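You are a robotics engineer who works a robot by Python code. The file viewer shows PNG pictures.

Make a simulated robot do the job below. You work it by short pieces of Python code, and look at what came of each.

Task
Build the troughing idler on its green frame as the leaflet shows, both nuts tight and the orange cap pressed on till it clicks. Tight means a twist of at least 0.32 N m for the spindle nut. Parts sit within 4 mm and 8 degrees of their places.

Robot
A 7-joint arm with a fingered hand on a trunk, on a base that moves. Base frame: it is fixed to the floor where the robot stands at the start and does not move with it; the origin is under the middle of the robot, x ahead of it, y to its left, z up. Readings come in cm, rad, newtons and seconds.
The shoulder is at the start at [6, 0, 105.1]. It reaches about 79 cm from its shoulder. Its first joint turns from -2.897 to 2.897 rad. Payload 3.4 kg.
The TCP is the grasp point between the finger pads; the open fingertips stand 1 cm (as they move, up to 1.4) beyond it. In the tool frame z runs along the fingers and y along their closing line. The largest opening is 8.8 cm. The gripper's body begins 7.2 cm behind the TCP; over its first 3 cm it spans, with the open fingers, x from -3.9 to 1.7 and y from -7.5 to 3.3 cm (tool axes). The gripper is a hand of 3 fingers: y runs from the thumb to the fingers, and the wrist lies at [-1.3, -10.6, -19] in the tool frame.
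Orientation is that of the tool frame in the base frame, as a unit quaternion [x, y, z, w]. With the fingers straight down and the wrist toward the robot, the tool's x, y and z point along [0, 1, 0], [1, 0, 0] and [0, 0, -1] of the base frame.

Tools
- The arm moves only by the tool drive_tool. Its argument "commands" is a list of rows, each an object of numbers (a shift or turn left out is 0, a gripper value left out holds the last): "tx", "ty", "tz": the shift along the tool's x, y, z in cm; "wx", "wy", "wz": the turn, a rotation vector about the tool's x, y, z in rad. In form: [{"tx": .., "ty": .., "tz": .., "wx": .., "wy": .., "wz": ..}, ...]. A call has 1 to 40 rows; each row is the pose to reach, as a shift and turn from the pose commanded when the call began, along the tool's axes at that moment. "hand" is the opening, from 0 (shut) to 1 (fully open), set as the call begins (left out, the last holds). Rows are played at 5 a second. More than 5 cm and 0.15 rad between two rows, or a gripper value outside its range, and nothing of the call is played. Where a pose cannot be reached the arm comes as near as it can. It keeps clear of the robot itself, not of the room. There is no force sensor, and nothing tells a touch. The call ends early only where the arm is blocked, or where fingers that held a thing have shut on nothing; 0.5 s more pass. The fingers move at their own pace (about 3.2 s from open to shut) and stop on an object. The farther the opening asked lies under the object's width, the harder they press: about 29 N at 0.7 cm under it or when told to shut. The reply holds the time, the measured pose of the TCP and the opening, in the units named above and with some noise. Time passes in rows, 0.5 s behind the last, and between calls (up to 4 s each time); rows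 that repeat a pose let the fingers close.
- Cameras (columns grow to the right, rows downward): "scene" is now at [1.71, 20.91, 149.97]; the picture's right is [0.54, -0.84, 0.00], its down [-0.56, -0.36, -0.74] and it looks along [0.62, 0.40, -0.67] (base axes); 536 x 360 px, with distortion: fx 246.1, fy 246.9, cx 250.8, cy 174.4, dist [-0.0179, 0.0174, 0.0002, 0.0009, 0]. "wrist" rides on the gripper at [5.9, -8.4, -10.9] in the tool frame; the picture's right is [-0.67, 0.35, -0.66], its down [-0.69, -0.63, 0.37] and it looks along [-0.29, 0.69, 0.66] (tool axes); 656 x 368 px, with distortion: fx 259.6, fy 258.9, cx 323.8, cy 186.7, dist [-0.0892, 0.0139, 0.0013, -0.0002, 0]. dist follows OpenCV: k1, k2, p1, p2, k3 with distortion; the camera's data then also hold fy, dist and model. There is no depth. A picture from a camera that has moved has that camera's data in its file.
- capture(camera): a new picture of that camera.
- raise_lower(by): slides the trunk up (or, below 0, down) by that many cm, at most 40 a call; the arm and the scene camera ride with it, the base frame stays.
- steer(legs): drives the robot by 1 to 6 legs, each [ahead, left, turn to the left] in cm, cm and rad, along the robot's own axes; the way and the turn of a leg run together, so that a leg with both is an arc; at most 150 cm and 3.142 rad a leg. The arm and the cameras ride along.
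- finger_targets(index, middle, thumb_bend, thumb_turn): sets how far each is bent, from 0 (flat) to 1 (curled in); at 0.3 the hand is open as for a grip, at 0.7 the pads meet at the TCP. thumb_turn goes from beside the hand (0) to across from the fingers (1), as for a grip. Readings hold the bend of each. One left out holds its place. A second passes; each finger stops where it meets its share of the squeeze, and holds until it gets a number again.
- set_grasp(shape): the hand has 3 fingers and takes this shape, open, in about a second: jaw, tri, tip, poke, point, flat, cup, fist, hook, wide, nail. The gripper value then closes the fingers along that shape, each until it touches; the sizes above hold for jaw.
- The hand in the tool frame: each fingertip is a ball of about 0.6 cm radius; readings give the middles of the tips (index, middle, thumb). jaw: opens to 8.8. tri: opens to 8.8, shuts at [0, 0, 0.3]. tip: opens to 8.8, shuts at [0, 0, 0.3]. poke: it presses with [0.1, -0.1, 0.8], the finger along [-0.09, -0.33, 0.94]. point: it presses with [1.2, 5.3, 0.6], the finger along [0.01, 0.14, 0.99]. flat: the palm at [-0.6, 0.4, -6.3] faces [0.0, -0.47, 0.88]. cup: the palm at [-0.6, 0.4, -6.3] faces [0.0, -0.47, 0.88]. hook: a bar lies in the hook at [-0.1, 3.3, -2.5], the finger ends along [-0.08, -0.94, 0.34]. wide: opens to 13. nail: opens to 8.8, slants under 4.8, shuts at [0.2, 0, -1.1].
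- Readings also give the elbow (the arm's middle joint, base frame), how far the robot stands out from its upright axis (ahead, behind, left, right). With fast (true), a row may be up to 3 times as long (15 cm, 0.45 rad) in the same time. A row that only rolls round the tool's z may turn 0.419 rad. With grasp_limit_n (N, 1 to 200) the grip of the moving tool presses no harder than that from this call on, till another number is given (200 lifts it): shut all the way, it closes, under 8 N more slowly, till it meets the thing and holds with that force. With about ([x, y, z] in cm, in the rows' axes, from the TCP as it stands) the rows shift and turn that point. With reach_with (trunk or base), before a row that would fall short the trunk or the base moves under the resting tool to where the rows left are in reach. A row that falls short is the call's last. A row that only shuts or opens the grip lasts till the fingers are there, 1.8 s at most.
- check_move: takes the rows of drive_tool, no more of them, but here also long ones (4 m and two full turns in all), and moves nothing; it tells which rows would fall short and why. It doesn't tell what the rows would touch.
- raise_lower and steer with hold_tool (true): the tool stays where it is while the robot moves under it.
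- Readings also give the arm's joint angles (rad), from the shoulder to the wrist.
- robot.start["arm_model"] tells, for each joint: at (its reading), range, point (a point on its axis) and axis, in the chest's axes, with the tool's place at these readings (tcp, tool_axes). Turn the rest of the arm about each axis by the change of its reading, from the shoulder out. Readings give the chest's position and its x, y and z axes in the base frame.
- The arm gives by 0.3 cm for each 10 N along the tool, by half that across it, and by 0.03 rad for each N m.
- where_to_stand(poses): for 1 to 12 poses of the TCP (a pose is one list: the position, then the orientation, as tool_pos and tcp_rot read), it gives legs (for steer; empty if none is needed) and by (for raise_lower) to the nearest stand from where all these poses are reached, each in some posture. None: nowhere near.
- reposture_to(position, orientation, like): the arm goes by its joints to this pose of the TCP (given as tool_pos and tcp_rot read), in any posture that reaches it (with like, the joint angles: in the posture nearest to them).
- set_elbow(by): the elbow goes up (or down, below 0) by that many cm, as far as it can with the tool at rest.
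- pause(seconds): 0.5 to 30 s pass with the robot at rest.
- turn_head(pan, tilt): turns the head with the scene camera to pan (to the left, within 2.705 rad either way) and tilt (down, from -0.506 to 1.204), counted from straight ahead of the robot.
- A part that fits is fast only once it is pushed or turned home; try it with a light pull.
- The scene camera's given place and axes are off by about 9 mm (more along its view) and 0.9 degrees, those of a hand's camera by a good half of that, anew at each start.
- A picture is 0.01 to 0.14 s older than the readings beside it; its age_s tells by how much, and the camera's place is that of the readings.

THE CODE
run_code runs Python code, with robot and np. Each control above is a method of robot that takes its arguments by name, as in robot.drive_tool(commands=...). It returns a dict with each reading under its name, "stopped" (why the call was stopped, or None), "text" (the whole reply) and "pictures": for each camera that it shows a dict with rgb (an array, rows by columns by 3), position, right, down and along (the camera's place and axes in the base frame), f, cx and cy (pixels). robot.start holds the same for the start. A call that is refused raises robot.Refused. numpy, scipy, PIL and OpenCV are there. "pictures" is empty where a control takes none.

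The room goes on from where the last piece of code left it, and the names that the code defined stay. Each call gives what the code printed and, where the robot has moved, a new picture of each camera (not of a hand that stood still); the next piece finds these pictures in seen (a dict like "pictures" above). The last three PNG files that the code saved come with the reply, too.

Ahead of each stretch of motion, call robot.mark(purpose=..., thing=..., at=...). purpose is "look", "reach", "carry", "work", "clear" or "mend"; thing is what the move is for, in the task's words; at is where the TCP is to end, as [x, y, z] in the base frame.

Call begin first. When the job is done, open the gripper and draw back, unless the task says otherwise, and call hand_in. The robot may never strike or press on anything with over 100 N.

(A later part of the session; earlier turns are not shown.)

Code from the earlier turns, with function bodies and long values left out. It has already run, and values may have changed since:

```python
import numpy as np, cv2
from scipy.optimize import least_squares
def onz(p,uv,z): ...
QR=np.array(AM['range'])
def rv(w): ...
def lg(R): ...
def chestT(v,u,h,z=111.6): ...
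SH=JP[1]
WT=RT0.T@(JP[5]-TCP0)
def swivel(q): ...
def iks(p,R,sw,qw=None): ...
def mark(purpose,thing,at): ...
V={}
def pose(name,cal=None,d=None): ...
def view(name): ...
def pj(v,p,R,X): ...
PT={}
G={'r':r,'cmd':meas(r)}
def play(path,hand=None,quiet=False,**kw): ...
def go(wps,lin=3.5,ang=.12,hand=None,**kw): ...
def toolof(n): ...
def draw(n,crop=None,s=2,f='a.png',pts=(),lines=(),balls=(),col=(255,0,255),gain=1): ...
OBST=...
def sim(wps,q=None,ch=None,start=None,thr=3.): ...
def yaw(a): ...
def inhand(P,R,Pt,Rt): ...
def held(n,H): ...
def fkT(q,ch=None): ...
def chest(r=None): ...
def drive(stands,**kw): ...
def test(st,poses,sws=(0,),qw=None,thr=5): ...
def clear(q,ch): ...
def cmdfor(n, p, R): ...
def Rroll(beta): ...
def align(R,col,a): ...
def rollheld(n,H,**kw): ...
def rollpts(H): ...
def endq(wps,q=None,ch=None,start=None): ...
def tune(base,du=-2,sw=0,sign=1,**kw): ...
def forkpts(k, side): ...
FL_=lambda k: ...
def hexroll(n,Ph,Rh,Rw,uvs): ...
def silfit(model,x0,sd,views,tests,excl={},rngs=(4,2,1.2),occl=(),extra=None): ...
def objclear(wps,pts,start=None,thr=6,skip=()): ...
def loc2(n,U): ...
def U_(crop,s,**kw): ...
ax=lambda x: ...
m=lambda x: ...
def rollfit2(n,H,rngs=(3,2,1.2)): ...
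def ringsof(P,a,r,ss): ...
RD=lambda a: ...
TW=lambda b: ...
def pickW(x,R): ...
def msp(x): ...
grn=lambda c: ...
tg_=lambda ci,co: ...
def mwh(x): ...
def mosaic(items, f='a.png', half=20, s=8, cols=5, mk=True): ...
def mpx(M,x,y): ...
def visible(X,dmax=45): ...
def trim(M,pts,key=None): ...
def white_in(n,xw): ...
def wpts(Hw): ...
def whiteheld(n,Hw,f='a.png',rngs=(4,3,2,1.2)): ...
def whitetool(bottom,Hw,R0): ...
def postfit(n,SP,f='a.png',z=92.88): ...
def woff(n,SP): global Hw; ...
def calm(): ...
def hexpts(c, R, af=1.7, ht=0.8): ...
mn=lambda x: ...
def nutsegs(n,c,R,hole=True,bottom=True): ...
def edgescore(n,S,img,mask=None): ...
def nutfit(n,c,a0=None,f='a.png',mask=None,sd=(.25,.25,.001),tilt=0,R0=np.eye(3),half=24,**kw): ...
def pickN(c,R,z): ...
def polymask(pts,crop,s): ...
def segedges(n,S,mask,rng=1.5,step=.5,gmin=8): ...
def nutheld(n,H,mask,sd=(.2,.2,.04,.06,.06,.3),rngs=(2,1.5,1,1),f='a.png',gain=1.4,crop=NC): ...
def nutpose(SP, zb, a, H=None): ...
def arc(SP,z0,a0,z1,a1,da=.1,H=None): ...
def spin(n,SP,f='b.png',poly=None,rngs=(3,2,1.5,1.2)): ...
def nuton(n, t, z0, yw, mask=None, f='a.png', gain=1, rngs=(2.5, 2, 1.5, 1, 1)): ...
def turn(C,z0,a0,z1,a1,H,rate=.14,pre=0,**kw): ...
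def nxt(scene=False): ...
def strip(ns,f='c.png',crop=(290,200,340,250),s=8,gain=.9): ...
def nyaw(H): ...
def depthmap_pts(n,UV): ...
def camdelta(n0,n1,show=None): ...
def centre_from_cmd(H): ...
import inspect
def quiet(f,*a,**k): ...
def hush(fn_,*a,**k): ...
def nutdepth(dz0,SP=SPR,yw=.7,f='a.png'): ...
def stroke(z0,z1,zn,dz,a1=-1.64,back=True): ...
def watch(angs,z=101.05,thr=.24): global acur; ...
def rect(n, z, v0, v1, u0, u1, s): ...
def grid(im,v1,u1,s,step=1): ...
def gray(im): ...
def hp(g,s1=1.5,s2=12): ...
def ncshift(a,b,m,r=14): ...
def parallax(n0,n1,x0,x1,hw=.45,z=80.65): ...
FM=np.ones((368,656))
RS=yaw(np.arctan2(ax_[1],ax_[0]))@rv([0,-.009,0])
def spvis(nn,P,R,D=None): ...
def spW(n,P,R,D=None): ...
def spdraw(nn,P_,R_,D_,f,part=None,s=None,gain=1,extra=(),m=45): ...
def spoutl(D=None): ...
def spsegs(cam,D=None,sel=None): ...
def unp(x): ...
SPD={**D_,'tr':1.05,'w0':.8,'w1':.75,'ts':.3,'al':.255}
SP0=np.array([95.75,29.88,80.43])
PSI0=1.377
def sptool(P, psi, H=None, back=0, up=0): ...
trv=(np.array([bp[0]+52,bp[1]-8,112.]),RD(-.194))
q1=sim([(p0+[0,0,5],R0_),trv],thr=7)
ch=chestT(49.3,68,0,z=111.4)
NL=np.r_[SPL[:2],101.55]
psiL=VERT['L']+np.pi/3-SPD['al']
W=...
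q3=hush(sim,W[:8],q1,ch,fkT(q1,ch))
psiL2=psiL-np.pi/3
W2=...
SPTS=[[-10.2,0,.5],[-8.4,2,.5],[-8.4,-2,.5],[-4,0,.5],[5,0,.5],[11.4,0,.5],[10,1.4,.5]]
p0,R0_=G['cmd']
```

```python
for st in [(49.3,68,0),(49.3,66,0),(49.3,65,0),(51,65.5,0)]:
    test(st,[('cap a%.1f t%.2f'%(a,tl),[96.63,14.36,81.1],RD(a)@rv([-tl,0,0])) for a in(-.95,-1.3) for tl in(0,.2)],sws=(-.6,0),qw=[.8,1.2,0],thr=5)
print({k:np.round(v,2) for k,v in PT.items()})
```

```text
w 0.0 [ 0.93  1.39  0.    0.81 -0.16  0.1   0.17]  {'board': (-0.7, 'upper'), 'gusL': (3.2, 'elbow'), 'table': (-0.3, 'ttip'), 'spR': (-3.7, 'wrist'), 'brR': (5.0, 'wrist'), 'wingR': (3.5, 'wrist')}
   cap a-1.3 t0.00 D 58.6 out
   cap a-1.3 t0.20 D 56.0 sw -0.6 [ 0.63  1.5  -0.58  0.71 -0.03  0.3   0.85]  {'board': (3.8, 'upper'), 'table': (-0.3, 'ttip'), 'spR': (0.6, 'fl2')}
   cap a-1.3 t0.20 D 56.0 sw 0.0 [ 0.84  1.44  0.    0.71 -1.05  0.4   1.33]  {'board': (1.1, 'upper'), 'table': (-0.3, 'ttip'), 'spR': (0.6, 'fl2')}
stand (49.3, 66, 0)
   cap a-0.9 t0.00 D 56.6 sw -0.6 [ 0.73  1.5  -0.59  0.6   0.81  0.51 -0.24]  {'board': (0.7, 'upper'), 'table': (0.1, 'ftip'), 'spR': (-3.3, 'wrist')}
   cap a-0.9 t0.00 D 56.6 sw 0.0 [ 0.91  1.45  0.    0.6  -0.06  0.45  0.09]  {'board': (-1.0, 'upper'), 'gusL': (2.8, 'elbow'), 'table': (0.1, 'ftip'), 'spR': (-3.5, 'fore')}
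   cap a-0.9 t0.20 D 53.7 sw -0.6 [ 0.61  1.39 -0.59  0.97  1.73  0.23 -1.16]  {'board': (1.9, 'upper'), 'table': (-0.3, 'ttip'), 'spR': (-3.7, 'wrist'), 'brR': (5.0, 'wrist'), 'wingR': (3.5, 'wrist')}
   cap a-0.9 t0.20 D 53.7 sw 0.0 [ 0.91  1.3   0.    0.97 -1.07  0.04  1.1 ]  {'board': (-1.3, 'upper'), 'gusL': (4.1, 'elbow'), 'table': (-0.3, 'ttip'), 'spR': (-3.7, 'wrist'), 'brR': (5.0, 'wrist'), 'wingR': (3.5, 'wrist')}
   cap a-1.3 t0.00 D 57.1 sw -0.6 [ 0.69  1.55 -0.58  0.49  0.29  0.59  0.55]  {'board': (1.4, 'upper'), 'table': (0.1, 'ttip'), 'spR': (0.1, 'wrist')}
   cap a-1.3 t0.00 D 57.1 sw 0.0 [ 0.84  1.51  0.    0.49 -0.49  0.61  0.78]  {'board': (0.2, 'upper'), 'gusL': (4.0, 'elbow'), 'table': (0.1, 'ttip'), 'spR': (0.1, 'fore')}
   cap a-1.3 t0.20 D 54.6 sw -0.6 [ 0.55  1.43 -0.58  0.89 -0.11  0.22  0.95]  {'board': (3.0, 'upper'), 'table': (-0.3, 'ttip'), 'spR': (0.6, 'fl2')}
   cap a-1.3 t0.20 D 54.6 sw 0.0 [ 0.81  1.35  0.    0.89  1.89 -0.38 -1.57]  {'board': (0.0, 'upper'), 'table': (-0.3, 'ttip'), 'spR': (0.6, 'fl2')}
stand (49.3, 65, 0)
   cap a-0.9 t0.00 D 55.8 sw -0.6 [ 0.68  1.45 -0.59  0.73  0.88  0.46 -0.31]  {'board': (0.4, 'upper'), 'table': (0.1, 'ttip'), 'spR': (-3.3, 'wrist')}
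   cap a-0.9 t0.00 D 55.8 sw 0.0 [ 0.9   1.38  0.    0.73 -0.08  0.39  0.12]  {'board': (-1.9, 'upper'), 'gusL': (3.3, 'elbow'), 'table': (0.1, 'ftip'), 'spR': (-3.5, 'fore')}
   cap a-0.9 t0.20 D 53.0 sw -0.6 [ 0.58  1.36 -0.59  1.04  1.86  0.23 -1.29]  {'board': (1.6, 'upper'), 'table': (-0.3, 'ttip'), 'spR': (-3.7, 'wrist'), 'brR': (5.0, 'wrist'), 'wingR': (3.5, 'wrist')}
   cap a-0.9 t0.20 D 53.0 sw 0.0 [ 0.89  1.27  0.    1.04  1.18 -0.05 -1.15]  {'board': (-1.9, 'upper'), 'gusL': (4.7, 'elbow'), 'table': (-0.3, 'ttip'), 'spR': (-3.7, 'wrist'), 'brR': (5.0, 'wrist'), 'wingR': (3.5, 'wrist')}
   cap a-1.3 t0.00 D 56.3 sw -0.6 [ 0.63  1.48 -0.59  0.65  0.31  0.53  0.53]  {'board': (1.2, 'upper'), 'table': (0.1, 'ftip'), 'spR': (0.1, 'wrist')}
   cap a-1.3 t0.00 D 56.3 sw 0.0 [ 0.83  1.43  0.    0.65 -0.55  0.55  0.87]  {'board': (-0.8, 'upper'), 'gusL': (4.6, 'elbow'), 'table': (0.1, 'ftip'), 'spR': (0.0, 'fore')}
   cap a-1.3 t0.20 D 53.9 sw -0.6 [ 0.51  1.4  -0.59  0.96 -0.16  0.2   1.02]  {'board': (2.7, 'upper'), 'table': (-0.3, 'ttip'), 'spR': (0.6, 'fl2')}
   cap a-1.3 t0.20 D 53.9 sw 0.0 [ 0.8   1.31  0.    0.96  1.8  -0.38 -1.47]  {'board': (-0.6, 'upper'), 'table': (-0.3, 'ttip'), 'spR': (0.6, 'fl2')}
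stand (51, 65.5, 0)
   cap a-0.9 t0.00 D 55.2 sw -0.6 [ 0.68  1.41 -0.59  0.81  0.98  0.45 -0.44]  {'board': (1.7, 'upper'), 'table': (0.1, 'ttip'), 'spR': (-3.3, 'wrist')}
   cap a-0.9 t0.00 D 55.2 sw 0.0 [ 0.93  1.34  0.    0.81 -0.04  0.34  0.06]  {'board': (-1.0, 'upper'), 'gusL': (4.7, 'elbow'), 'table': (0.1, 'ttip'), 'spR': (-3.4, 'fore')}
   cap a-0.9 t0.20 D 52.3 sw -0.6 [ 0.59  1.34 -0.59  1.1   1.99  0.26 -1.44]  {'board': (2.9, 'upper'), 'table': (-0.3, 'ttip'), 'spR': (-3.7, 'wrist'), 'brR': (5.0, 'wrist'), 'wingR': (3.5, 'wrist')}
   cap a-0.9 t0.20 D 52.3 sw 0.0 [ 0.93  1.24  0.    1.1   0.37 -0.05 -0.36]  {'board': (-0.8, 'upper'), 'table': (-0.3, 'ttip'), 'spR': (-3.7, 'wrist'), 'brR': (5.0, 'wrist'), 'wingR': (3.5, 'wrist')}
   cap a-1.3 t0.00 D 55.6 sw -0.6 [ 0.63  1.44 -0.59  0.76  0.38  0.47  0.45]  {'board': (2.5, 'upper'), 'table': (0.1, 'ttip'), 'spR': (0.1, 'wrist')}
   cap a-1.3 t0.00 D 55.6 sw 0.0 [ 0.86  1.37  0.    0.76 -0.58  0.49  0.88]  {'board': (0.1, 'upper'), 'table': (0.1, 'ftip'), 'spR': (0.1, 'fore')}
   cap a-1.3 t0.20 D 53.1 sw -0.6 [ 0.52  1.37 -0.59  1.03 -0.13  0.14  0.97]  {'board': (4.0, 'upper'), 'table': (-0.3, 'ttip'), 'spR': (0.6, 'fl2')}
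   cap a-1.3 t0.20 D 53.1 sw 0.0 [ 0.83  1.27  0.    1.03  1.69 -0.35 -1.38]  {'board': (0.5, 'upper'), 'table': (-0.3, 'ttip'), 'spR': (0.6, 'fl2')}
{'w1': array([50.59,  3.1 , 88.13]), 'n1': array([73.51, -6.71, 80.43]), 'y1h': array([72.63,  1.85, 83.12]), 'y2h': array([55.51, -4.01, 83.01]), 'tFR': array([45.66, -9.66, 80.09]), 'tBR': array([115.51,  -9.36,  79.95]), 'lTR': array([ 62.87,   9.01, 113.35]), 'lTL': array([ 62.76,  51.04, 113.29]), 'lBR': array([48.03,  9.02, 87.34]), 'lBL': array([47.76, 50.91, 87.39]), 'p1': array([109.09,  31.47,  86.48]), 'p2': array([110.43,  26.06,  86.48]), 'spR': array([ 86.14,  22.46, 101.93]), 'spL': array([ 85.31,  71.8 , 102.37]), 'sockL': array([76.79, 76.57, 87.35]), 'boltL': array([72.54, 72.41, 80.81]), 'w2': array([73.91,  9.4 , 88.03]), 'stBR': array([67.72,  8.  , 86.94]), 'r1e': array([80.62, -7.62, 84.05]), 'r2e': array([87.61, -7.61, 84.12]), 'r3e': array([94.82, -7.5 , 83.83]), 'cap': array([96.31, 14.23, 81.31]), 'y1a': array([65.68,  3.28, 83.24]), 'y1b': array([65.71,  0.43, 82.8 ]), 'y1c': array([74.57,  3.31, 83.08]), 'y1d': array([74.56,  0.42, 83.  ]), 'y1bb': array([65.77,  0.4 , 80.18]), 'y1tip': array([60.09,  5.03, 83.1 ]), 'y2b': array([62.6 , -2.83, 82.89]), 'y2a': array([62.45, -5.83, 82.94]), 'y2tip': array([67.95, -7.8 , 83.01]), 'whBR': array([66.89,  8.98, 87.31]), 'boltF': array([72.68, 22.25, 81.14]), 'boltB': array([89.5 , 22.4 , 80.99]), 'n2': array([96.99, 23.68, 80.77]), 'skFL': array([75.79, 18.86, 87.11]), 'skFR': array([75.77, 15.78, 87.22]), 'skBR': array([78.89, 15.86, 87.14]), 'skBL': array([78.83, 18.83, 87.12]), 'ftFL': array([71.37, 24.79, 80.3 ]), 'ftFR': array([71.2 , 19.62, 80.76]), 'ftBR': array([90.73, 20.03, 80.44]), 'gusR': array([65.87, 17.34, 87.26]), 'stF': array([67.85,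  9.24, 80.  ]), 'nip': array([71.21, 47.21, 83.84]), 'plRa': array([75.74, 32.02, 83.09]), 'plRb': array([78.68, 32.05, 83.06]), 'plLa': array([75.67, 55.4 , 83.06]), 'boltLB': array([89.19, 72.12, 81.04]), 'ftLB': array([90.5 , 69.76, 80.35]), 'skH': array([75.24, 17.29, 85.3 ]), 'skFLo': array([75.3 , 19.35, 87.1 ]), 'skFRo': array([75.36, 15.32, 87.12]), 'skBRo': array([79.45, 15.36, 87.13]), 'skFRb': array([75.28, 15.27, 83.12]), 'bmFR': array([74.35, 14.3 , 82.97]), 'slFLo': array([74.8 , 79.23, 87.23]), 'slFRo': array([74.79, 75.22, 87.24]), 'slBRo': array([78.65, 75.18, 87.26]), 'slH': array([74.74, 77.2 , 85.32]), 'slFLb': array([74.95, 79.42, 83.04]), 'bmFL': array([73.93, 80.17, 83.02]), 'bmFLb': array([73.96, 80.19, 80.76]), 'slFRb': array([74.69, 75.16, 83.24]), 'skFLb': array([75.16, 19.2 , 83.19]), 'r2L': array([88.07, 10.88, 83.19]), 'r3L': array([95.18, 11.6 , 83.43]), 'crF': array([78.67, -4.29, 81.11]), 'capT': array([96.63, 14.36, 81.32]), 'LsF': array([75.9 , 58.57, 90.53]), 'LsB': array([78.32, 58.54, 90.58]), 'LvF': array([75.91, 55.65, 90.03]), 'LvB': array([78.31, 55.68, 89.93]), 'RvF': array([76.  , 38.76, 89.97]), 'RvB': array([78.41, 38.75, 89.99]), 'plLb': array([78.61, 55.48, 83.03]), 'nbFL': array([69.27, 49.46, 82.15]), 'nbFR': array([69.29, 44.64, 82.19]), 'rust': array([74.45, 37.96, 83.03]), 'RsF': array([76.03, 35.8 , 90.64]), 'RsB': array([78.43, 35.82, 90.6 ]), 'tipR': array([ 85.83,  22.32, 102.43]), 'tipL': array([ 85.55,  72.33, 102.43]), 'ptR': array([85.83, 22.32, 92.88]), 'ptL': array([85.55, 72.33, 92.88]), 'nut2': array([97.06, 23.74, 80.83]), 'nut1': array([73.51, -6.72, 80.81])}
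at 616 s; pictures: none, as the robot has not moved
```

```python
CAP=np.array([96.63,14.36,81.32]);out=[]
for st in [(49.3,68,0),(49.3,66,0),(51,66,0),(51,68,0),(52.5,66,0),(52.5,68,0),(53.5,67,0)]:
  for zc in (111.4,107.4):
    ch=chestT(*st,z=zc);best={}
    for a in np.arange(-2.1,-1.2,.1):
      for tl in (0,.1,.2):
        for ro in (-.2,-.1,0,.1,.2):
          R=RD(a)@rv([-tl,0,0])@rv([0,ro,0]);pc=ch[1].T@(np.r_[CAP[:2],81.15]-ch[0]);Rq=ch[1].T@R;D=np.linalg.norm(pc+Rq@WT-SH)
          if D>56.3: continue
          for sw in (-1.2,-.9,-.6):
            q=iks(pc,Rq,sw,np.array([0,.6,.8]))
            if q is None or np.any((q<QR[:,0])|(q>QR[:,1])): continue
            c=clear(q,ch);c.pop('table');k=min(c,key=lambda k:c[k][0]);key=(tl,ro)
            if c[k][0]>best.get(key,(-9,))[0]: best[key]=(round(float(c[k][0]),1),k,c[k][1],round(float(a),1),sw,round(float(D),1))
    print(st,zc,{k:best.get(k) for k in[(0,0),(.1,0),(.2,0),(0,.2),(0,-.2),(.1,.1),(.1,-.1)]})
```

```text
(49.3, 68, 0) 111.4 {(0, 0): None, (0.1, 0): None, (0.2, 0): (0.6, 'spR', 'fl2', -1.3, -1.2, 55.9), (0, 0.2): None, (0, -0.2): None, (0.1, 0.1): None, (0.1, -0.1): None}
(49.3, 68, 0) 107.4 {(0, 0): None, (0.1, 0): None, (0.2, 0): (1.7, 'spR', 'flange', -1.4, -1.2, 55.7), (0, 0.2): None, (0, -0.2): None, (0.1, 0.1): (-0.2, 'spR', 'wrist', -1.4, -0.6, 55.9), (0.1, -0.1): None}
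(49.3, 66, 0) 111.4 {(0, 0): None, (0.1, 0): (1.5, 'spR', 'fl2', -1.4, -0.6, 56.2), (0.2, 0): (2.6, 'spR', 'flange', -1.5, -1.2, 55.9), (0, 0.2): (-0.2, 'spR', 'wrist', -1.6, -0.6, 56.1), (0, -0.2): None, (0.1, 0.1): (2.0, 'spR', 'fl2', -1.6, -0.6, 56.3), (0.1, -0.1): None}
(49.3, 66, 0) 107.4 {(0, 0): None, (0.1, 0): (2.6, 'spR', 'fl2', -1.5, -1.2, 56.1), (0.2, 0): (3.5, 'spR', 'flange', -1.6, -1.2, 55.9), (0, 0.2): (1.0, 'spR', 'wrist', -1.7, -1.2, 55.8), (0, -0.2): None, (0.1, 0.1): (2.8, 'spR', 'flange', -1.7, -0.6, 56.2), (0.1, -0.1): (2.2, 'spR', 'fl2', -1.3, -1.2, 55.8)}
(51, 66, 0) 111.4 {(0, 0): (0.1, 'spR', 'wrist', -1.3, -0.6, 55.9), (0.1, 0): (2.6, 'spR', 'fl2', -1.5, -1.2, 55.6), (0.2, 0): (3.5, 'spR', 'flange', -1.6, -1.2, 55.6), (0, 0.2): (2.0, 'spR', 'fl2', -1.8, -0.6, 55.9), (0, -0.2): None, (0.1, 0.1): (2.8, 'spR', 'flange', -1.7, -0.6, 55.8), (0.1, -0.1): (3.2, 'spR', 'fl2', -1.4, -1.2, 56.0)}
(51, 66, 0) 107.4 {(0, 0): (2.3, 'spR', 'wrist', -1.5, -1.2, 56.1), (0.1, 0): (3.4, 'spR', 'flange', -1.6, -1.2, 55.6), (0.2, 0): (4.4, 'spR', 'flange', -1.7, -1.2, 55.7), (0, 0.2): (2.8, 'spR', 'flange', -1.9, -0.6, 55.9), (0, -0.2): None, (0.1, 0.1): (3.6, 'spR', 'flange', -1.8, -0.6, 55.9), (0.1, -0.1): (3.9, 'spR', 'flange', -1.5, -0.6, 56.1)}
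(51, 68, 0) 111.4 {(0, 0): None, (0.1, 0): (0.4, 'spR', 'wrist', -1.3, -1.2, 56.0), (0.2, 0): (2.6, 'spR', 'flange', -1.5, -1.2, 56.1), (0, 0.2): (-1.3, 'spR', 'wrist', -1.5, -1.2, 56.3), (0, -0.2): None, (0.1, 0.1): (1.0, 'spR', 'fl2', -1.5, -1.2, 56.0), (0.1, -0.1): None}
(51, 68, 0) 107.4 {(0, 0): None, (0.1, 0): (1.5, 'spR', 'fl2', -1.4, -0.6, 55.7), (0.2, 0): (3.5, 'spR', 'flange', -1.6, -1.2, 56.1), (0, 0.2): (1.0, 'spR', 'wrist', -1.7, -1.2, 56.2), (0, -0.2): None, (0.1, 0.1): (2.0, 'spR', 'fl2', -1.6, -0.6, 55.8), (0.1, -0.1): (2.2, 'spR', 'fl2', -1.3, -1.2, 56.1)}
(52.5, 66, 0) 111.4 {(0, 0): (2.3, 'spR', 'wrist', -1.5, -1.2, 55.8), (0.1, 0): (4.2, 'spR', 'flange', -1.7, -1.2, 56.2), (0.2, 0): (4.4, 'spR', 'flange', -1.7, -1.2, 55.5), (0, 0.2): (3.5, 'spR', 'flange', -2.0, -0.6, 56.3), (0, -0.2): None, (0.1, 0.1): (3.6, 'spR', 'flange', -1.8, -0.6, 55.6), (0.1, -0.1): (3.9, 'spR', 'flange', -1.5, -0.6, 55.8)}
(52.5, 66, 0) 107.4 {(0, 0): (3.3, 'spR', 'fl2', -1.6, -0.6, 55.7), (0.1, 0): (4.2, 'spR', 'flange', -1.7, -1.2, 55.4), (0.2, 0): (5.3, 'spR', 'flange', -1.8, -1.2, 55.7), (0, 0.2): (3.5, 'spR', 'flange', -2.0, -0.6, 55.6), (0, -0.2): (3.9, 'spR', 'wrist', -1.3, -0.9, 55.9), (0.1, 0.1): (4.4, 'spR', 'flange', -1.9, -0.6, 55.8), (0.1, -0.1): (4.7, 'spR', 'flange', -1.6, -0.6, 55.9)}
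(52.5, 68, 0) 111.4 {(0, 0): None, (0.1, 0): (2.6, 'spR', 'fl2', -1.5, -1.2, 56.1), (0.2, 0): (3.5, 'spR', 'flange', -1.6, -1.2, 55.9), (0, 0.2): (1.0, 'spR', 'wrist', -1.7, -1.2, 55.9), (0, -0.2): None, (0.1, 0.1): (2.8, 'spR', 'flange', -1.7, -0.6, 56.3), (0.1, -0.1): (2.2, 'spR', 'fl2', -1.3, -1.2, 55.9)}
(52.5, 68, 0) 107.4 {(0, 0): (1.2, 'spR', 'wrist', -1.4, -1.2, 56.2), (0.1, 0): (3.4, 'spR', 'flange', -1.6, -1.2, 56.1), (0.2, 0): (4.4, 'spR', 'flange', -1.7, -1.2, 56.0), (0, 0.2): (2.0, 'spR', 'fl2', -1.8, -0.6, 55.7), (0, -0.2): None, (0.1, 0.1): (3.6, 'spR', 'flange', -1.8, -0.6, 56.3), (0.1, -0.1): (3.2, 'spR', 'fl2', -1.4, -1.2, 55.7)}
(53.5, 67, 0) 111.4 {(0, 0): (2.3, 'spR', 'wrist', -1.5, -1.2, 55.9), (0.1, 0): (4.2, 'spR', 'flange', -1.7, -1.2, 56.2), (0.2, 0): (4.4, 'spR', 'flange', -1.7, -1.2, 55.5), (0, 0.2): (2.8, 'spR', 'flange', -1.9, -0.6, 55.6), (0, -0.2): None, (0.1, 0.1): (3.6, 'spR', 'flange', -1.8, -0.6, 55.6), (0.1, -0.1): (3.9, 'spR', 'flange', -1.5, -0.6, 55.9)}
(53.5, 67, 0) 107.4 {(0, 0): (3.3, 'spR', 'fl2', -1.6, -0.6, 55.8), (0.1, 0): (4.2, 'spR', 'flange', -1.7, -1.2, 55.5), (0.2, 0): (5.3, 'spR', 'flange', -1.8, -1.2, 55.7), (0, 0.2): (3.5, 'spR', 'flange', -2.0, -0.6, 55.6), (0, -0.2): (3.9, 'spR', 'wrist', -1.3, -0.6, 56.0), (0.1, 0.1): (4.4, 'spR', 'flange', -1.9, -0.6, 55.8), (0.1, -0.1): (4.7, 'spR', 'flange', -1.6, -0.6, 56.0)}
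at 616 s; pictures: none, as the robot has not moved
```

```python
L=[]
for nn in V:
    if nn[0]=='W' and 'r' in V[nn]:
        c,Rch=chest(V[nn]['r']);X=c+Rch@np.array([-10,0,0]);X[2]=80
        p,R=pose(nn);Q=(X-p)@R
        if Q[2]>3 and np.hypot(Q[0],Q[1])/Q[2]<1.7:
            uv=pj(V[nn],p,R,X)[0]
            if 0<uv[0]<655 and 0<uv[1]<367 and FM[int(uv[1]),int(uv[0])]>0: L.append(nn);print(nn,np.round(uv),np.round(c,1))
print([k for k in V if k[0]=='S'][-30:])
if L: draw(L[0],None,2,'a.png',gain=1.3);draw(L[-1],None,2,'b.png',gain=1.3)
draw('S89' if 'S89' in V else 'S90',None,2,'c.png')
```

```text
W100 [438. 278.] [ 34.2  70.1 111.5]
W101 [438. 278.] [ 34.2  70.1 111.5]
W104 [440. 276.] [ 34.2  70.  111.4]
W105 [441. 277.] [ 34.2  70.1 111.4]
W106 [442. 278.] [ 34.   69.9 111.5]
W107 [441. 278.] [ 34.2  70.2 111.4]
W108 [442. 278.] [ 34.2  70.1 111.4]
W109 [442. 277.] [ 34.2  70.1 111.4]
W110 [443. 279.] [ 34.2  70.1 111.4]
W111 [442. 278.] [ 34.3  70.  111.5]
W112 [442. 279.] [ 34.1  70.1 111.5]
W115 [453. 335.] [ 34.2  69.9 111.5]
W116 [453. 332.] [ 34.   70.  111.5]
['S60', 'S61', 'S63', 'S64', 'S65', 'S66', 'S67', 'S68', 'S69', 'S71', 'S73', 'S74', 'S77', 'S78', 'S79', 'S84', 'S87', 'S88', 'S89', 'S90', 'S96', 'S97', 'S98', 'S99', 'S100', 'S101', 'S117', 'S118', 'S125', 'S157']
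at 616 s; pictures: a.png, b.png, c.png
```

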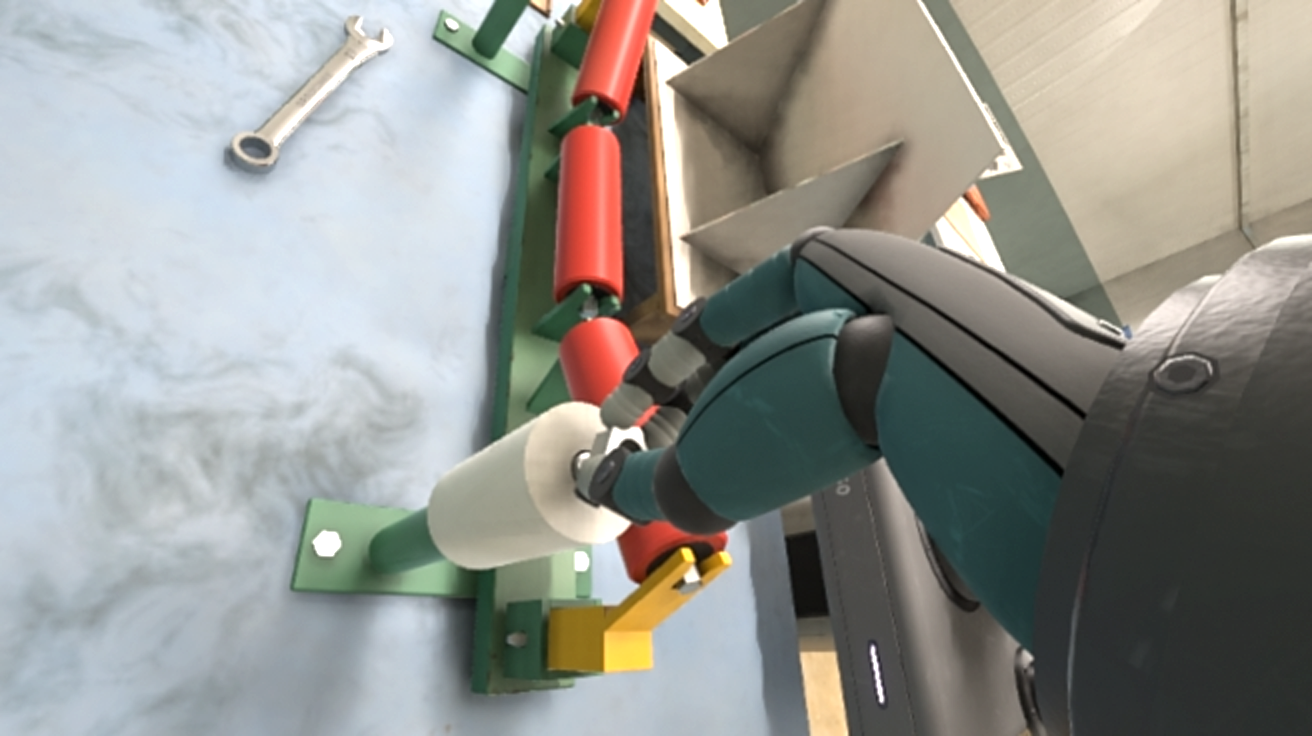

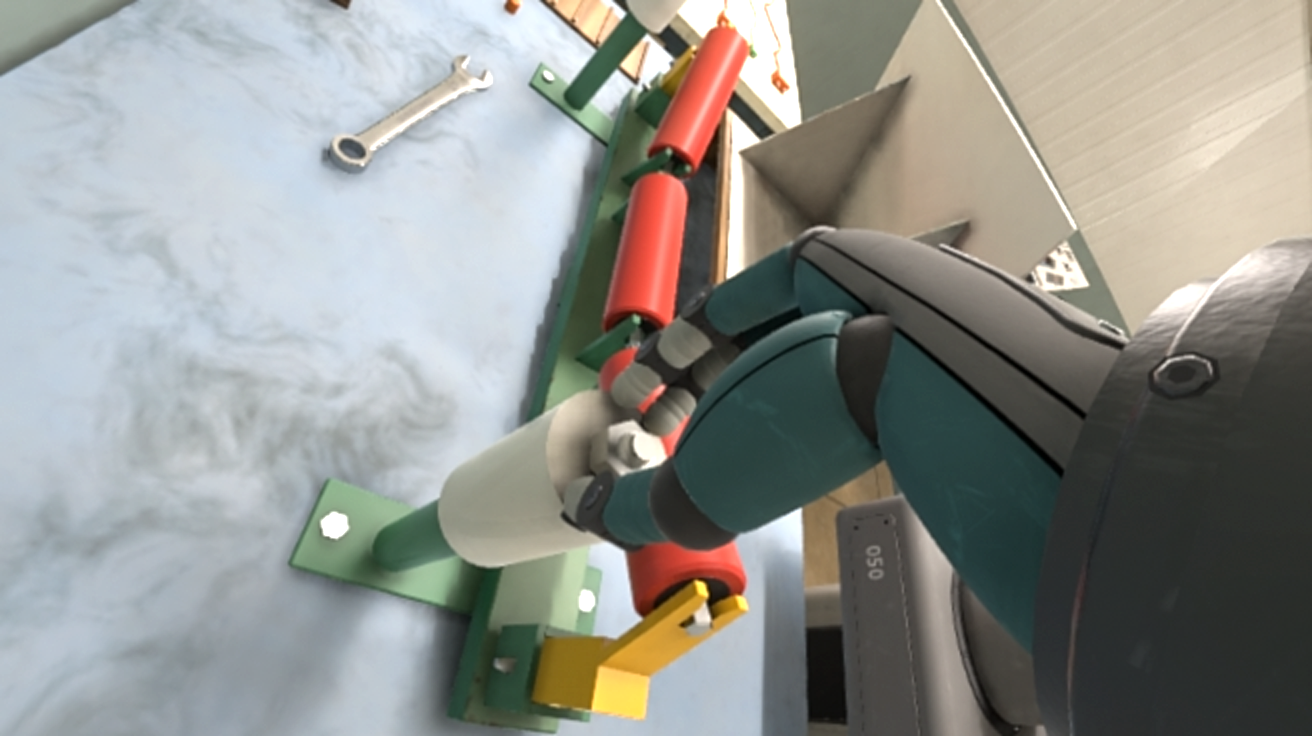

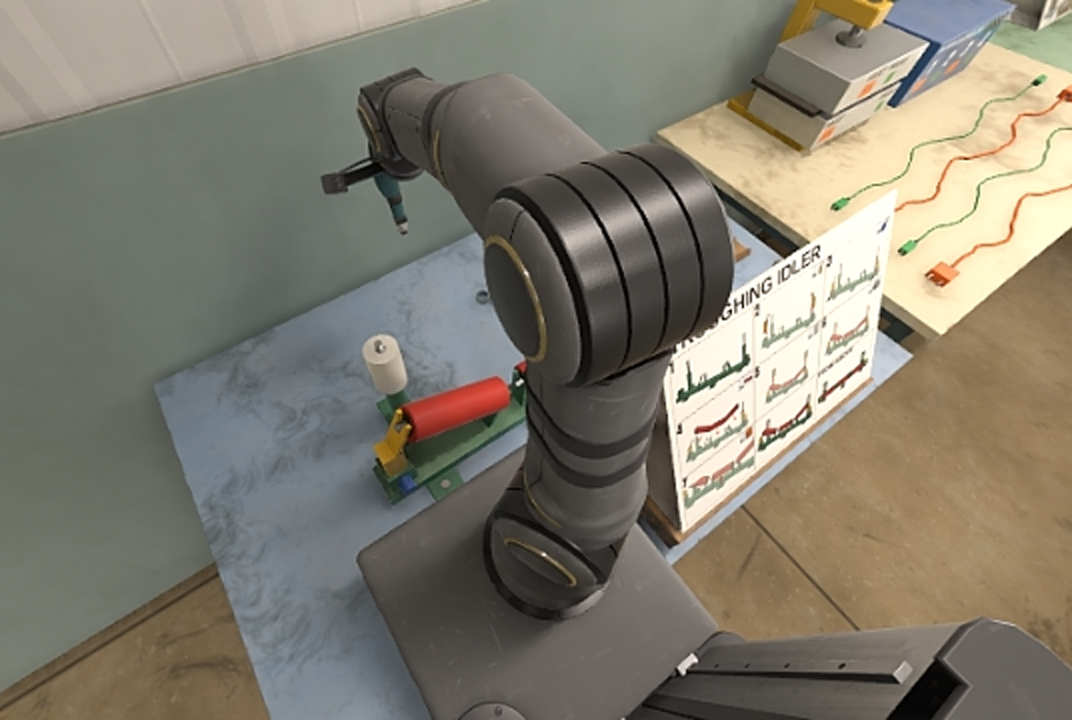

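```python
c,Rch=chest(V['S89']['r']);crop=(290,280,400,360)
ln=[[c+Rch@np.array([x_,y_,0])-[0,0,c[2]-z_] for y_ in(-10.3,18.5)] for x_,z_ in[(-10.5,95),(17.6,95),(-7,95)]]+[[c+Rch@np.array([x_,-10.3,0])-[0,0,c[2]-95] for x_ in(-10.5,17.6)]]
draw('S89',crop,10,'a.png',gain=1.6,lines=ln)
for uv in [(345,331),(358,316),(325,347),(371,321)]:
    X=onz(view('S89'),uv,95);print(uv,Rch.T@(X-c))
```

```text
(345, 331) [-10.725  -5.239 -16.468]
(358, 316) [-10.406  -9.456 -16.47 ]
(325, 347) [-10.358   0.001 -16.466]
(371, 321) [-12.555 -11.023 -16.47 ]
at 616 s; pictures: a.png
```

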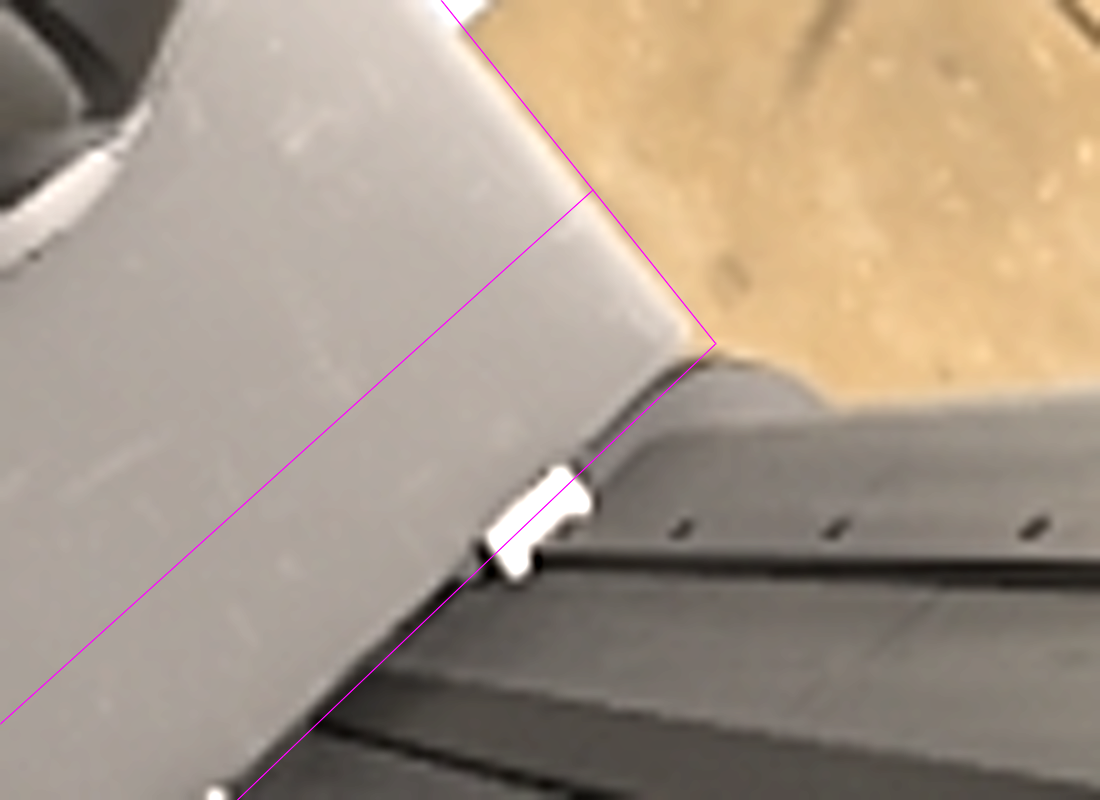

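```python
q1=np.array(G['r']['joint angles'])
for st in [(51.3,65.5,0),(51.3,64.5,0)]:
    ch=chestT(*st,z=111.4);print(st,fkT(q1,ch)[0],{k:(round(float(d),1),m) for k,(d,m) in clear(q1,ch).items() if d<12})
    W2[0]=(np.array([98.5,55,106]),RD(-.8));W2[5]=(np.array([98.5,55,104]),RD(-.7))
    q2=sim(W[:8]+W2,q1,ch,fkT(q1,ch),thr=5.5)
    test(st,[('cap a%.1f t%.2f'%(a,tl),[96.63,14.36,81.1],RD(a)@rv([-tl,0,0])@rv([0,ro,0])) for a,tl,ro in[(-1.6,.1,0),(-1.5,.1,-.1)]],sws=(-1.2,-.6),qw=[0,.6,.8],thr=5)
```

```text
(51.3, 65.5, 0) [103.692  58.034 111.963] {'board': (10.1, 'upper'), 'wall': (7.2, 'pip')}
0 [97.4 38.1 96.9] [ 0.33  0.47 -0.48  1.86  1.17  0.55 -1.45] sw -0.21 dq 0.09  {}
1 [97.4 38.1 84.9] [ 0.5   0.76 -0.27  1.84  1.7   0.45 -2.02] sw -0.19 dq 0.08  {'table': (3.9, 'ftip')}
2 [97.4 38.1 80.9] [ 0.52  0.88 -0.25  1.79  1.87  0.46 -2.19] sw -0.20 dq 0.06  {'table': (-0.1, 'ftip')}
3 [97.4 38.1 94.9] [ 0.38  0.51 -0.41  1.87  1.23  0.52 -1.53] sw -0.20 dq 0.07  {'table': (0.7, 'ftip')}
4 [ 93.1  32.2 102.5] [ 0.06  0.38 -0.84  1.87  0.79  0.45 -0.68] sw -0.29 dq 0.11  {}
5 [ 91.3  28.7 102. ] [ 0.24  0.43 -0.77  1.81  0.89  0.5  -0.84] sw -0.31 dq 0.06  {}
6 [ 92.7  27.1 102. ] [ 0.08  0.58 -0.95  1.72  0.8   0.49 -0.42] sw -0.47 dq 0.08  {}
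7 [ 94.1  31.5 105. ] [-0.07  0.44 -1.    1.79  0.7   0.53 -0.46] sw -0.38 dq 0.04  {}
8 [ 98.5  55.  106. ] [-1.27  0.58 -1.64  2.05  0.45  0.58  0.28] sw -0.64 dq 0.10  {}
9 [ 96.5  78.  104. ] [-1.6   1.13 -1.62  1.76  0.55  1.22  1.14] sw -1.22 dq 0.06  {}
10 [ 93.3  75.5 102. ] [-1.72  1.13 -1.65  1.97  0.56  1.12  1.1 ] sw -1.20 dq 0.07  {}
11 [ 93.9  73.5 102. ] [-1.59  1.18 -1.63  1.87  0.57  1.27  1.26] sw -1.25 dq 0.03  {}
12 [ 97.   76.8 106. ] [-1.54  1.12 -1.65  1.68  0.53  1.32  1.18] sw -1.24 dq 0.04  {}
13 [ 98.5  55.  104. ] [-1.23  0.5  -1.57  2.1   0.46  0.47  0.17] sw -0.54 dq 0.07  {}
14 [97.4 38.1 86.9] [ 1.08  0.73  0.4   1.85  1.03  0.13 -1.64] sw 0.26 dq 0.23  {'board': (4.2, 'upper')}
15 [97.4 38.1 80.9] [ 1.26  1.    0.62  1.79  0.97 -0.06 -1.81] sw 0.53 dq 0.07  {'board': (0.0, 'upper'), 'table': (-0.1, 'ttip')}
stand (51.3, 65.5, 0)
   cap a-1.6 t0.10 D 55.9 sw -1.2 [ 0.42  1.65 -1.14  0.72  0.72  0.63  0.85]  {'table': (-0.1, 'ttip'), 'spR': (3.4, 'flange')}
   cap a-1.6 t0.10 D 55.9 sw -0.6 [ 0.57  1.47 -0.58  0.72 -0.12  0.57  1.17]  {'board': (3.7, 'upper'), 'table': (-0.1, 'ttip'), 'spR': (3.4, 'flange')}
   cap a-1.5 t0.10 D 56.3 sw -1.2 [ 0.45  1.66 -1.15  0.65  0.67  0.67  0.77]  {'board': (4.9, 'upper'), 'table': (-0.1, 'ttip'), 'spR': (3.9, 'flange')}
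   cap a-1.5 t0.10 D 56.3 sw -0.6 [ 0.58  1.5  -0.58  0.65 -0.13  0.62  1.05]  {'board': (3.7, 'upper'), 'table': (-0.1, 'ttip'), 'spR': (3.9, 'flange')}
(51.3, 64.5, 0) [103.692  57.034 111.963] {'board': (9.1, 'upper'), 'wall': (7.2, 'pip')}
0 [97.4 38.1 96.9] [ 0.3   0.45 -0.48  1.89  1.17  0.53 -1.44] sw -0.20 dq 0.09  {}
1 [97.4 38.1 84.9] [ 0.48  0.74 -0.27  1.87  1.75  0.44 -2.06] sw -0.18 dq 0.08  {'table': (3.9, 'ftip')}
2 [97.4 38.1 80.9] [ 0.49  0.87 -0.25  1.82  1.93  0.46 -2.23] sw -0.20 dq 0.06  {'table': (-0.1, 'ftip'), 'board': (5.0, 'upper')}
3 [97.4 38.1 94.9] [ 0.37  0.48 -0.4   1.9   1.24  0.49 -1.53] sw -0.18 dq 0.08  {'board': (5.1, 'upper'), 'table': (0.7, 'ftip')}
4 [ 93.1  32.2 102.5] [ 0.02  0.36 -0.86  1.9   0.75  0.43 -0.64] sw -0.28 dq 0.11  {}
5 [ 91.3  28.7 102. ] [ 0.21  0.4  -0.78  1.84  0.87  0.48 -0.81] sw -0.29 dq 0.06  {}
6 [ 92.7  27.1 102. ] [ 0.04  0.55 -0.96  1.76  0.77  0.48 -0.39] sw -0.46 dq 0.08  {}
7 [ 94.1  31.5 105. ] [-0.12  0.41 -1.02  1.82  0.66  0.51 -0.42] sw -0.37 dq 0.04  {}
8 [ 98.5  55.  106. ] [-1.31  0.6  -1.65  2.06  0.44  0.59  0.31] sw -0.65 dq 0.10  {}
9 [ 96.5  78.  104. ] [-1.6   1.13 -1.61  1.73  0.54  1.24  1.16] sw -1.22 dq 0.05  {}
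10 [ 93.3  75.5 102. ] [-1.73  1.13 -1.63  1.94  0.56  1.14  1.13] sw -1.20 dq 0.07  {}
11 [ 93.9  73.5 102. ] [-1.6   1.18 -1.62  1.85  0.56  1.29  1.29] sw -1.25 dq 0.03  {}
12 [ 97.   76.8 106. ] [-1.54  1.12 -1.63  1.65  0.52  1.34  1.21] sw -1.24 dq 0.04  {}
13 [ 98.5  55.  104. ] [-1.27  0.52 -1.59  2.11  0.45  0.48  0.2 ] sw -0.55 dq 0.07  {}
14 [97.4 38.1 86.9] [ 1.14  0.74  0.5   1.89  0.82  0.07 -1.46] sw 0.33 dq 0.25  {'board': (3.2, 'upper')}
15 [97.4 38.1 80.9] [ 1.25  0.99  0.62  1.82  0.74 -0.08 -1.56] sw 0.53 dq 0.06  {'board': (-0.1, 'upper'), 'table': (-0.1, 'ttip')}
stand (51.3, 64.5, 0)
   cap a-1.6 t0.10 D 55.2 sw -1.2 [ 0.37  1.63 -1.14  0.81  0.75  0.6   0.82]  {'board': (4.9, 'upper'), 'table': (-0.1, 'ttip'), 'spR': (3.4, 'flange')}
   cap a-1.6 t0.10 D 55.2 sw -0.6 [ 0.53  1.43 -0.59  0.81 -0.13  0.54  1.2 ]  {'board': (3.2, 'upper'), 'table': (-0.1, 'ttip'), 'spR': (3.4, 'flange')}
   cap a-1.5 t0.10 D 55.7 sw -1.2 [ 0.39  1.64 -1.14  0.75  0.7   0.64  0.74]  {'board': (4.7, 'upper'), 'table': (-0.1, 'ttip'), 'spR': (3.9, 'flange')}
   cap a-1.5 t0.10 D 55.7 sw -0.6 [ 0.54  1.46 -0.59  0.75 -0.15  0.58  1.08]  {'board': (3.2, 'upper'), 'table': (-0.1, 'ttip'), 'spR': (3.9, 'flange')}
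at 616 s; pictures: none, as the robot has not moved
```

```python
ok=drive([(51.2,65.6,0)])
if ok:
    sim([sptool(SP0,PSI0,up=16)],thr=8)
    go([sptool(SP0,PSI0,up=16)])
    q=np.array(G['r']['joint angles']);print('sw',swivel(q),{k:(round(float(d),1),m) for k,(d,m) in clear(q,chest()).items() if d<9})
n=nxt(True);spdraw(n,SP0,RS,SPD,'a.png')
```

```text
base [51.195 65.599  0.008]
t 617.7 stop None p [103.53  58.54 112.2 ] err [0. 0. 0.] [0. 0. 0.] open 3.22 q [-0.47  0.11 -0.7   1.79  0.14  0.62 -0.11] chest [ 51.2  65.6 111.4]
0 [97.4 38.1 96.9] [ 0.33  0.48 -0.49  1.85  1.17  0.56 -1.44] sw -0.22 dq 0.09  {'wall': (7.6, 'pip')}
t 620.1 stop None p [97.27 38.11 96.88] err [-0.1  -0.01 -0.03] [0.002 0.001 0.007] open 3.22 q [ 0.36  0.48 -0.45  1.84  1.15  0.55 -1.44] chest [ 51.2  65.6 111.4]
sw -0.20327129115333054 {'board': (8.6, 'upper')}
at 620 s; pictures: scene, wrist, a.png
```

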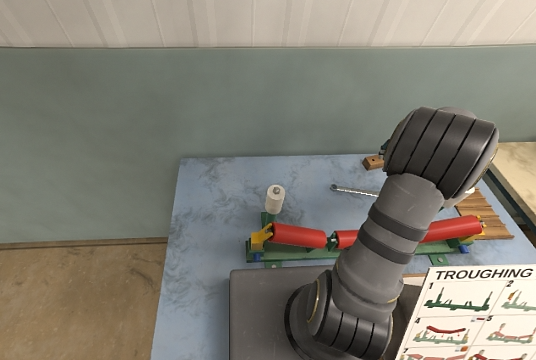

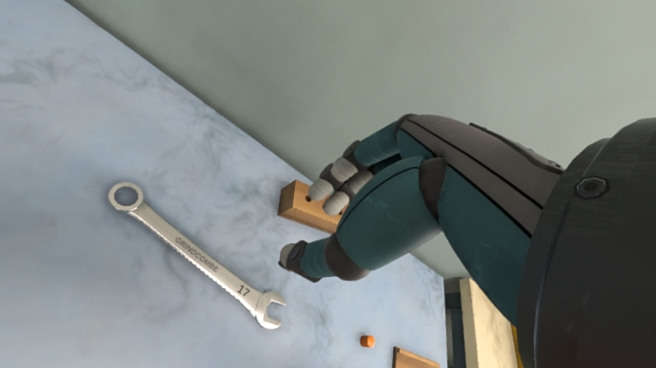

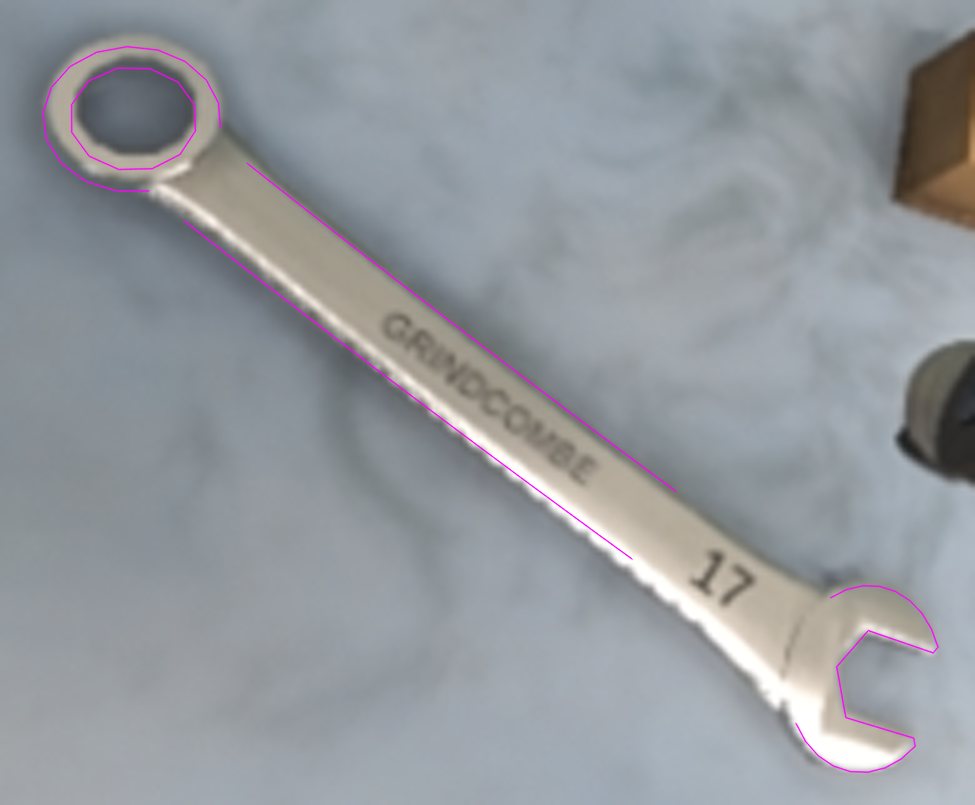

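```python
def spfit(n,H,sd=(.3,.3,.1,.01,.01,.03),rngs=(4,2,1.5,1.2),f='a.png',mask=None,piv=8.4,gain=1,**kw):
    # pose of the spanner in the tool frame; turns are about the grip point
    p,R=toolof(n);cp,cR=pose(n);sd=np.array(sd);x=np.zeros(6);g_=np.array([piv,0,0])
    def Hx(x): Rn=rv(x[3:])@H[1];return H[0]+H[1]@g_+x[:3]-Rn@g_,Rn
    for rg in rngs:
        c,Rn=held(n,Hx(x));cam,fl=spvis(n,c,Rn);Sl=spsegs(cam,None,fl)[0];E=segedges(n,Sl@Rn.T+c,FM if mask is None else mask,rg,1.,10);K=np.array([e[0] for e in E]);Q=np.array([e[1] for e in E])
        wt=np.where((Sl[K,0,0]>5)&(Sl[K,0,0]<16.6),.25,1.)
        def res_(x):
            c,Rn=held(n,Hx(x));W_=Sl@Rn.T+c;A=pj(V[n],cp,cR,W_[K,0]);B_=pj(V[n],cp,cR,W_[K,1]);d=B_-A;d/=np.linalg.norm(d,axis=1)[:,None]
            return np.r_[wt*((Q-A)[:,0]*d[:,1]-(Q-A)[:,1]*d[:,0])/.7,x/sd]
        r=least_squares(res_,x,loss='soft_l1',x_scale=sd);x=r.x
    Hn=Hx(x);print(n,'jaw',Hn[0],'grip',Hn[0]+Hn[1]@g_,'rot',lg(Hn[1]@np.diag([1,-1,-1.])),'sd',np.sqrt(np.diag(np.linalg.inv(r.jac.T@r.jac))),len(E))
    if f: spdraw(n,*held(n,Hn),None,f,gain=gain,**kw)
    return Hn
Hs=spfit(n,inhand(SP0,yaw(PSI0)@rv([0,-.009,0]),*toolof(n)),f=None);P_,R_=held(n,Hs);psi=np.arctan2(R_[1,0],R_[0,0]);print(P_,psi)
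tg=cmdfor(n,*sptool(np.r_[P_[:2],80.43],psi,up=3));sim([tg],thr=8)
go([tg],lin=2.5)
q=np.array(G['r']['joint angles']);print('sw',swivel(q),{k:(round(float(d),1),m) for k,(d,m) in clear(q,chest()).items() if d<9})
n=nxt();Hs=spfit(n,inhand(P_,R_,*toolof(n)));P_,R_=held(n,Hs);psi=np.arctan2(R_[1,0],R_[0,0]);print(P_,psi,toolof(n)[0])
```

```text
W158 jaw [-8.235 -0.136 16.045] grip [ 0.161 -0.026 16.258] rot [-0.003 -0.025  0.013] sd [0.02  0.012 0.028 0.009 0.008 0.002] 342
[95.713 30.066 80.71 ] 1.369462014445648
0 [97.4 38.3 84. ] [ 0.54  0.78 -0.22  1.83  1.75  0.42 -2.07] sw -0.16 dq 0.08  {'board': (6.1, 'upper'), 'table': (3.0, 'ttip')}
t 622.2 stop None p [97.46 38.06 84.07] err [ 0.1  -0.28  0.03] [ 0.002  0.    -0.   ] open 3.22 q [ 0.53  0.79 -0.25  1.82  1.73  0.44 -2.05] chest [ 51.2  65.6 111.4]
sw -0.17982998621886429 {'board': (6.1, 'upper'), 'table': (3.0, 'ftip')}
W159 jaw [-8.269 -0.003  3.599] grip [ 0.13  -0.063  3.589] rot [-0.005  0.001 -0.007] sd [0.012 0.01  0.013 0.005 0.003 0.002] 520
[95.852 29.974 80.373] 1.37337396490688 [97.54  38.061 83.99 ]
at 622 s; pictures: scene, wrist, a.png
```

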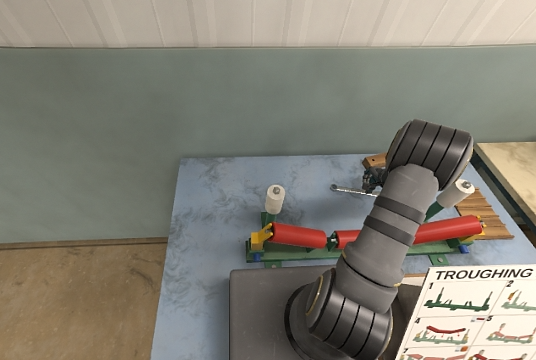

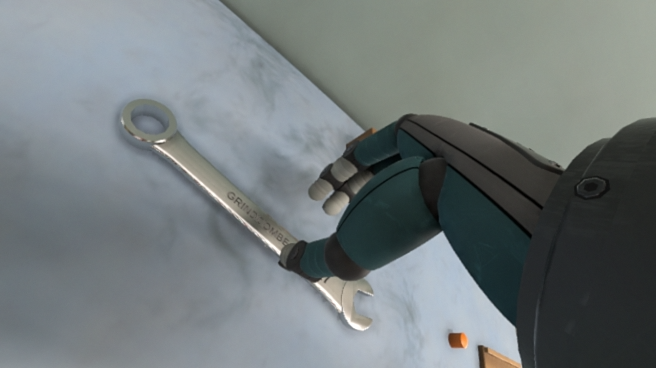

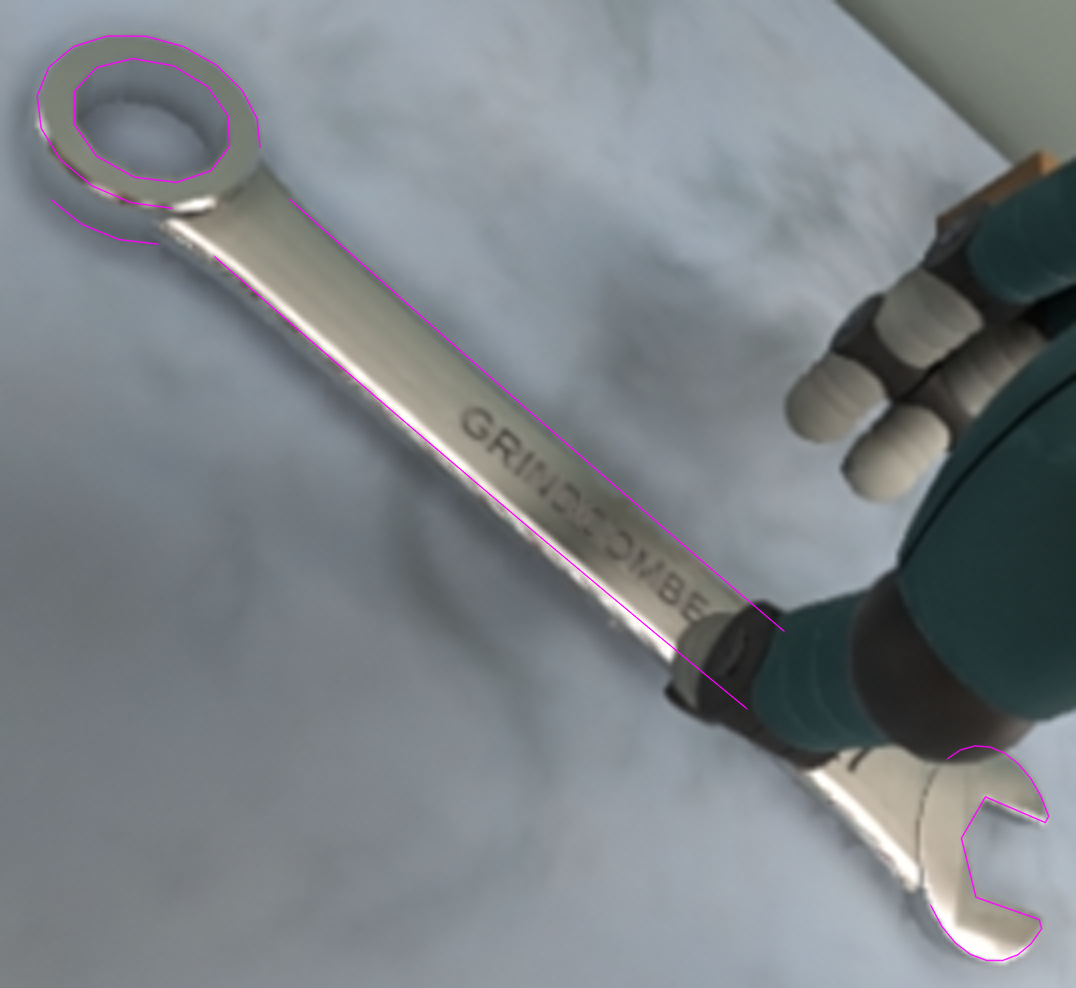

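```python
p0,R0_=G['cmd'];d=np.array([.13,-.06,3.15]);Rz=R0_@rv([0,0,-.007])
play([(p0+R0_@(d*[1,1,k]),Rz) for k in(.25,.6,.85,.96,1)])
n0=n;n=nxt();Hs=spfit(n,(Hs[0]-d,Hs[1]));print(G['r']['fingertips'],toolof(n)[0]);draw(n,(255,165,375,285),8,'b.png',gain=1.4)
```

```text
t 623.7 stop None p [97.35 38.43 81.09] err [ 0.02 -0.05  0.2 ] [ 0.003 -0.001  0.001] open 3.24 q [ 0.53  0.88 -0.24  1.79  1.87  0.45 -2.19] chest [ 51.1  65.6 111.4]
W160 jaw [-8.507  0.04   0.563] grip [-0.107  0.033  0.552] rot [ 0.006  0.001 -0.001] sd [0.011 0.008 0.009 0.004 0.002 0.001] 601
[[0.42, 2.28, 0.22], [-0.89, 2.26, 0.31], [0.09, -2.34, 0.31]] [97.472 38.346 80.959]
at 624 s; pictures: scene, wrist, a.png, b.png
```

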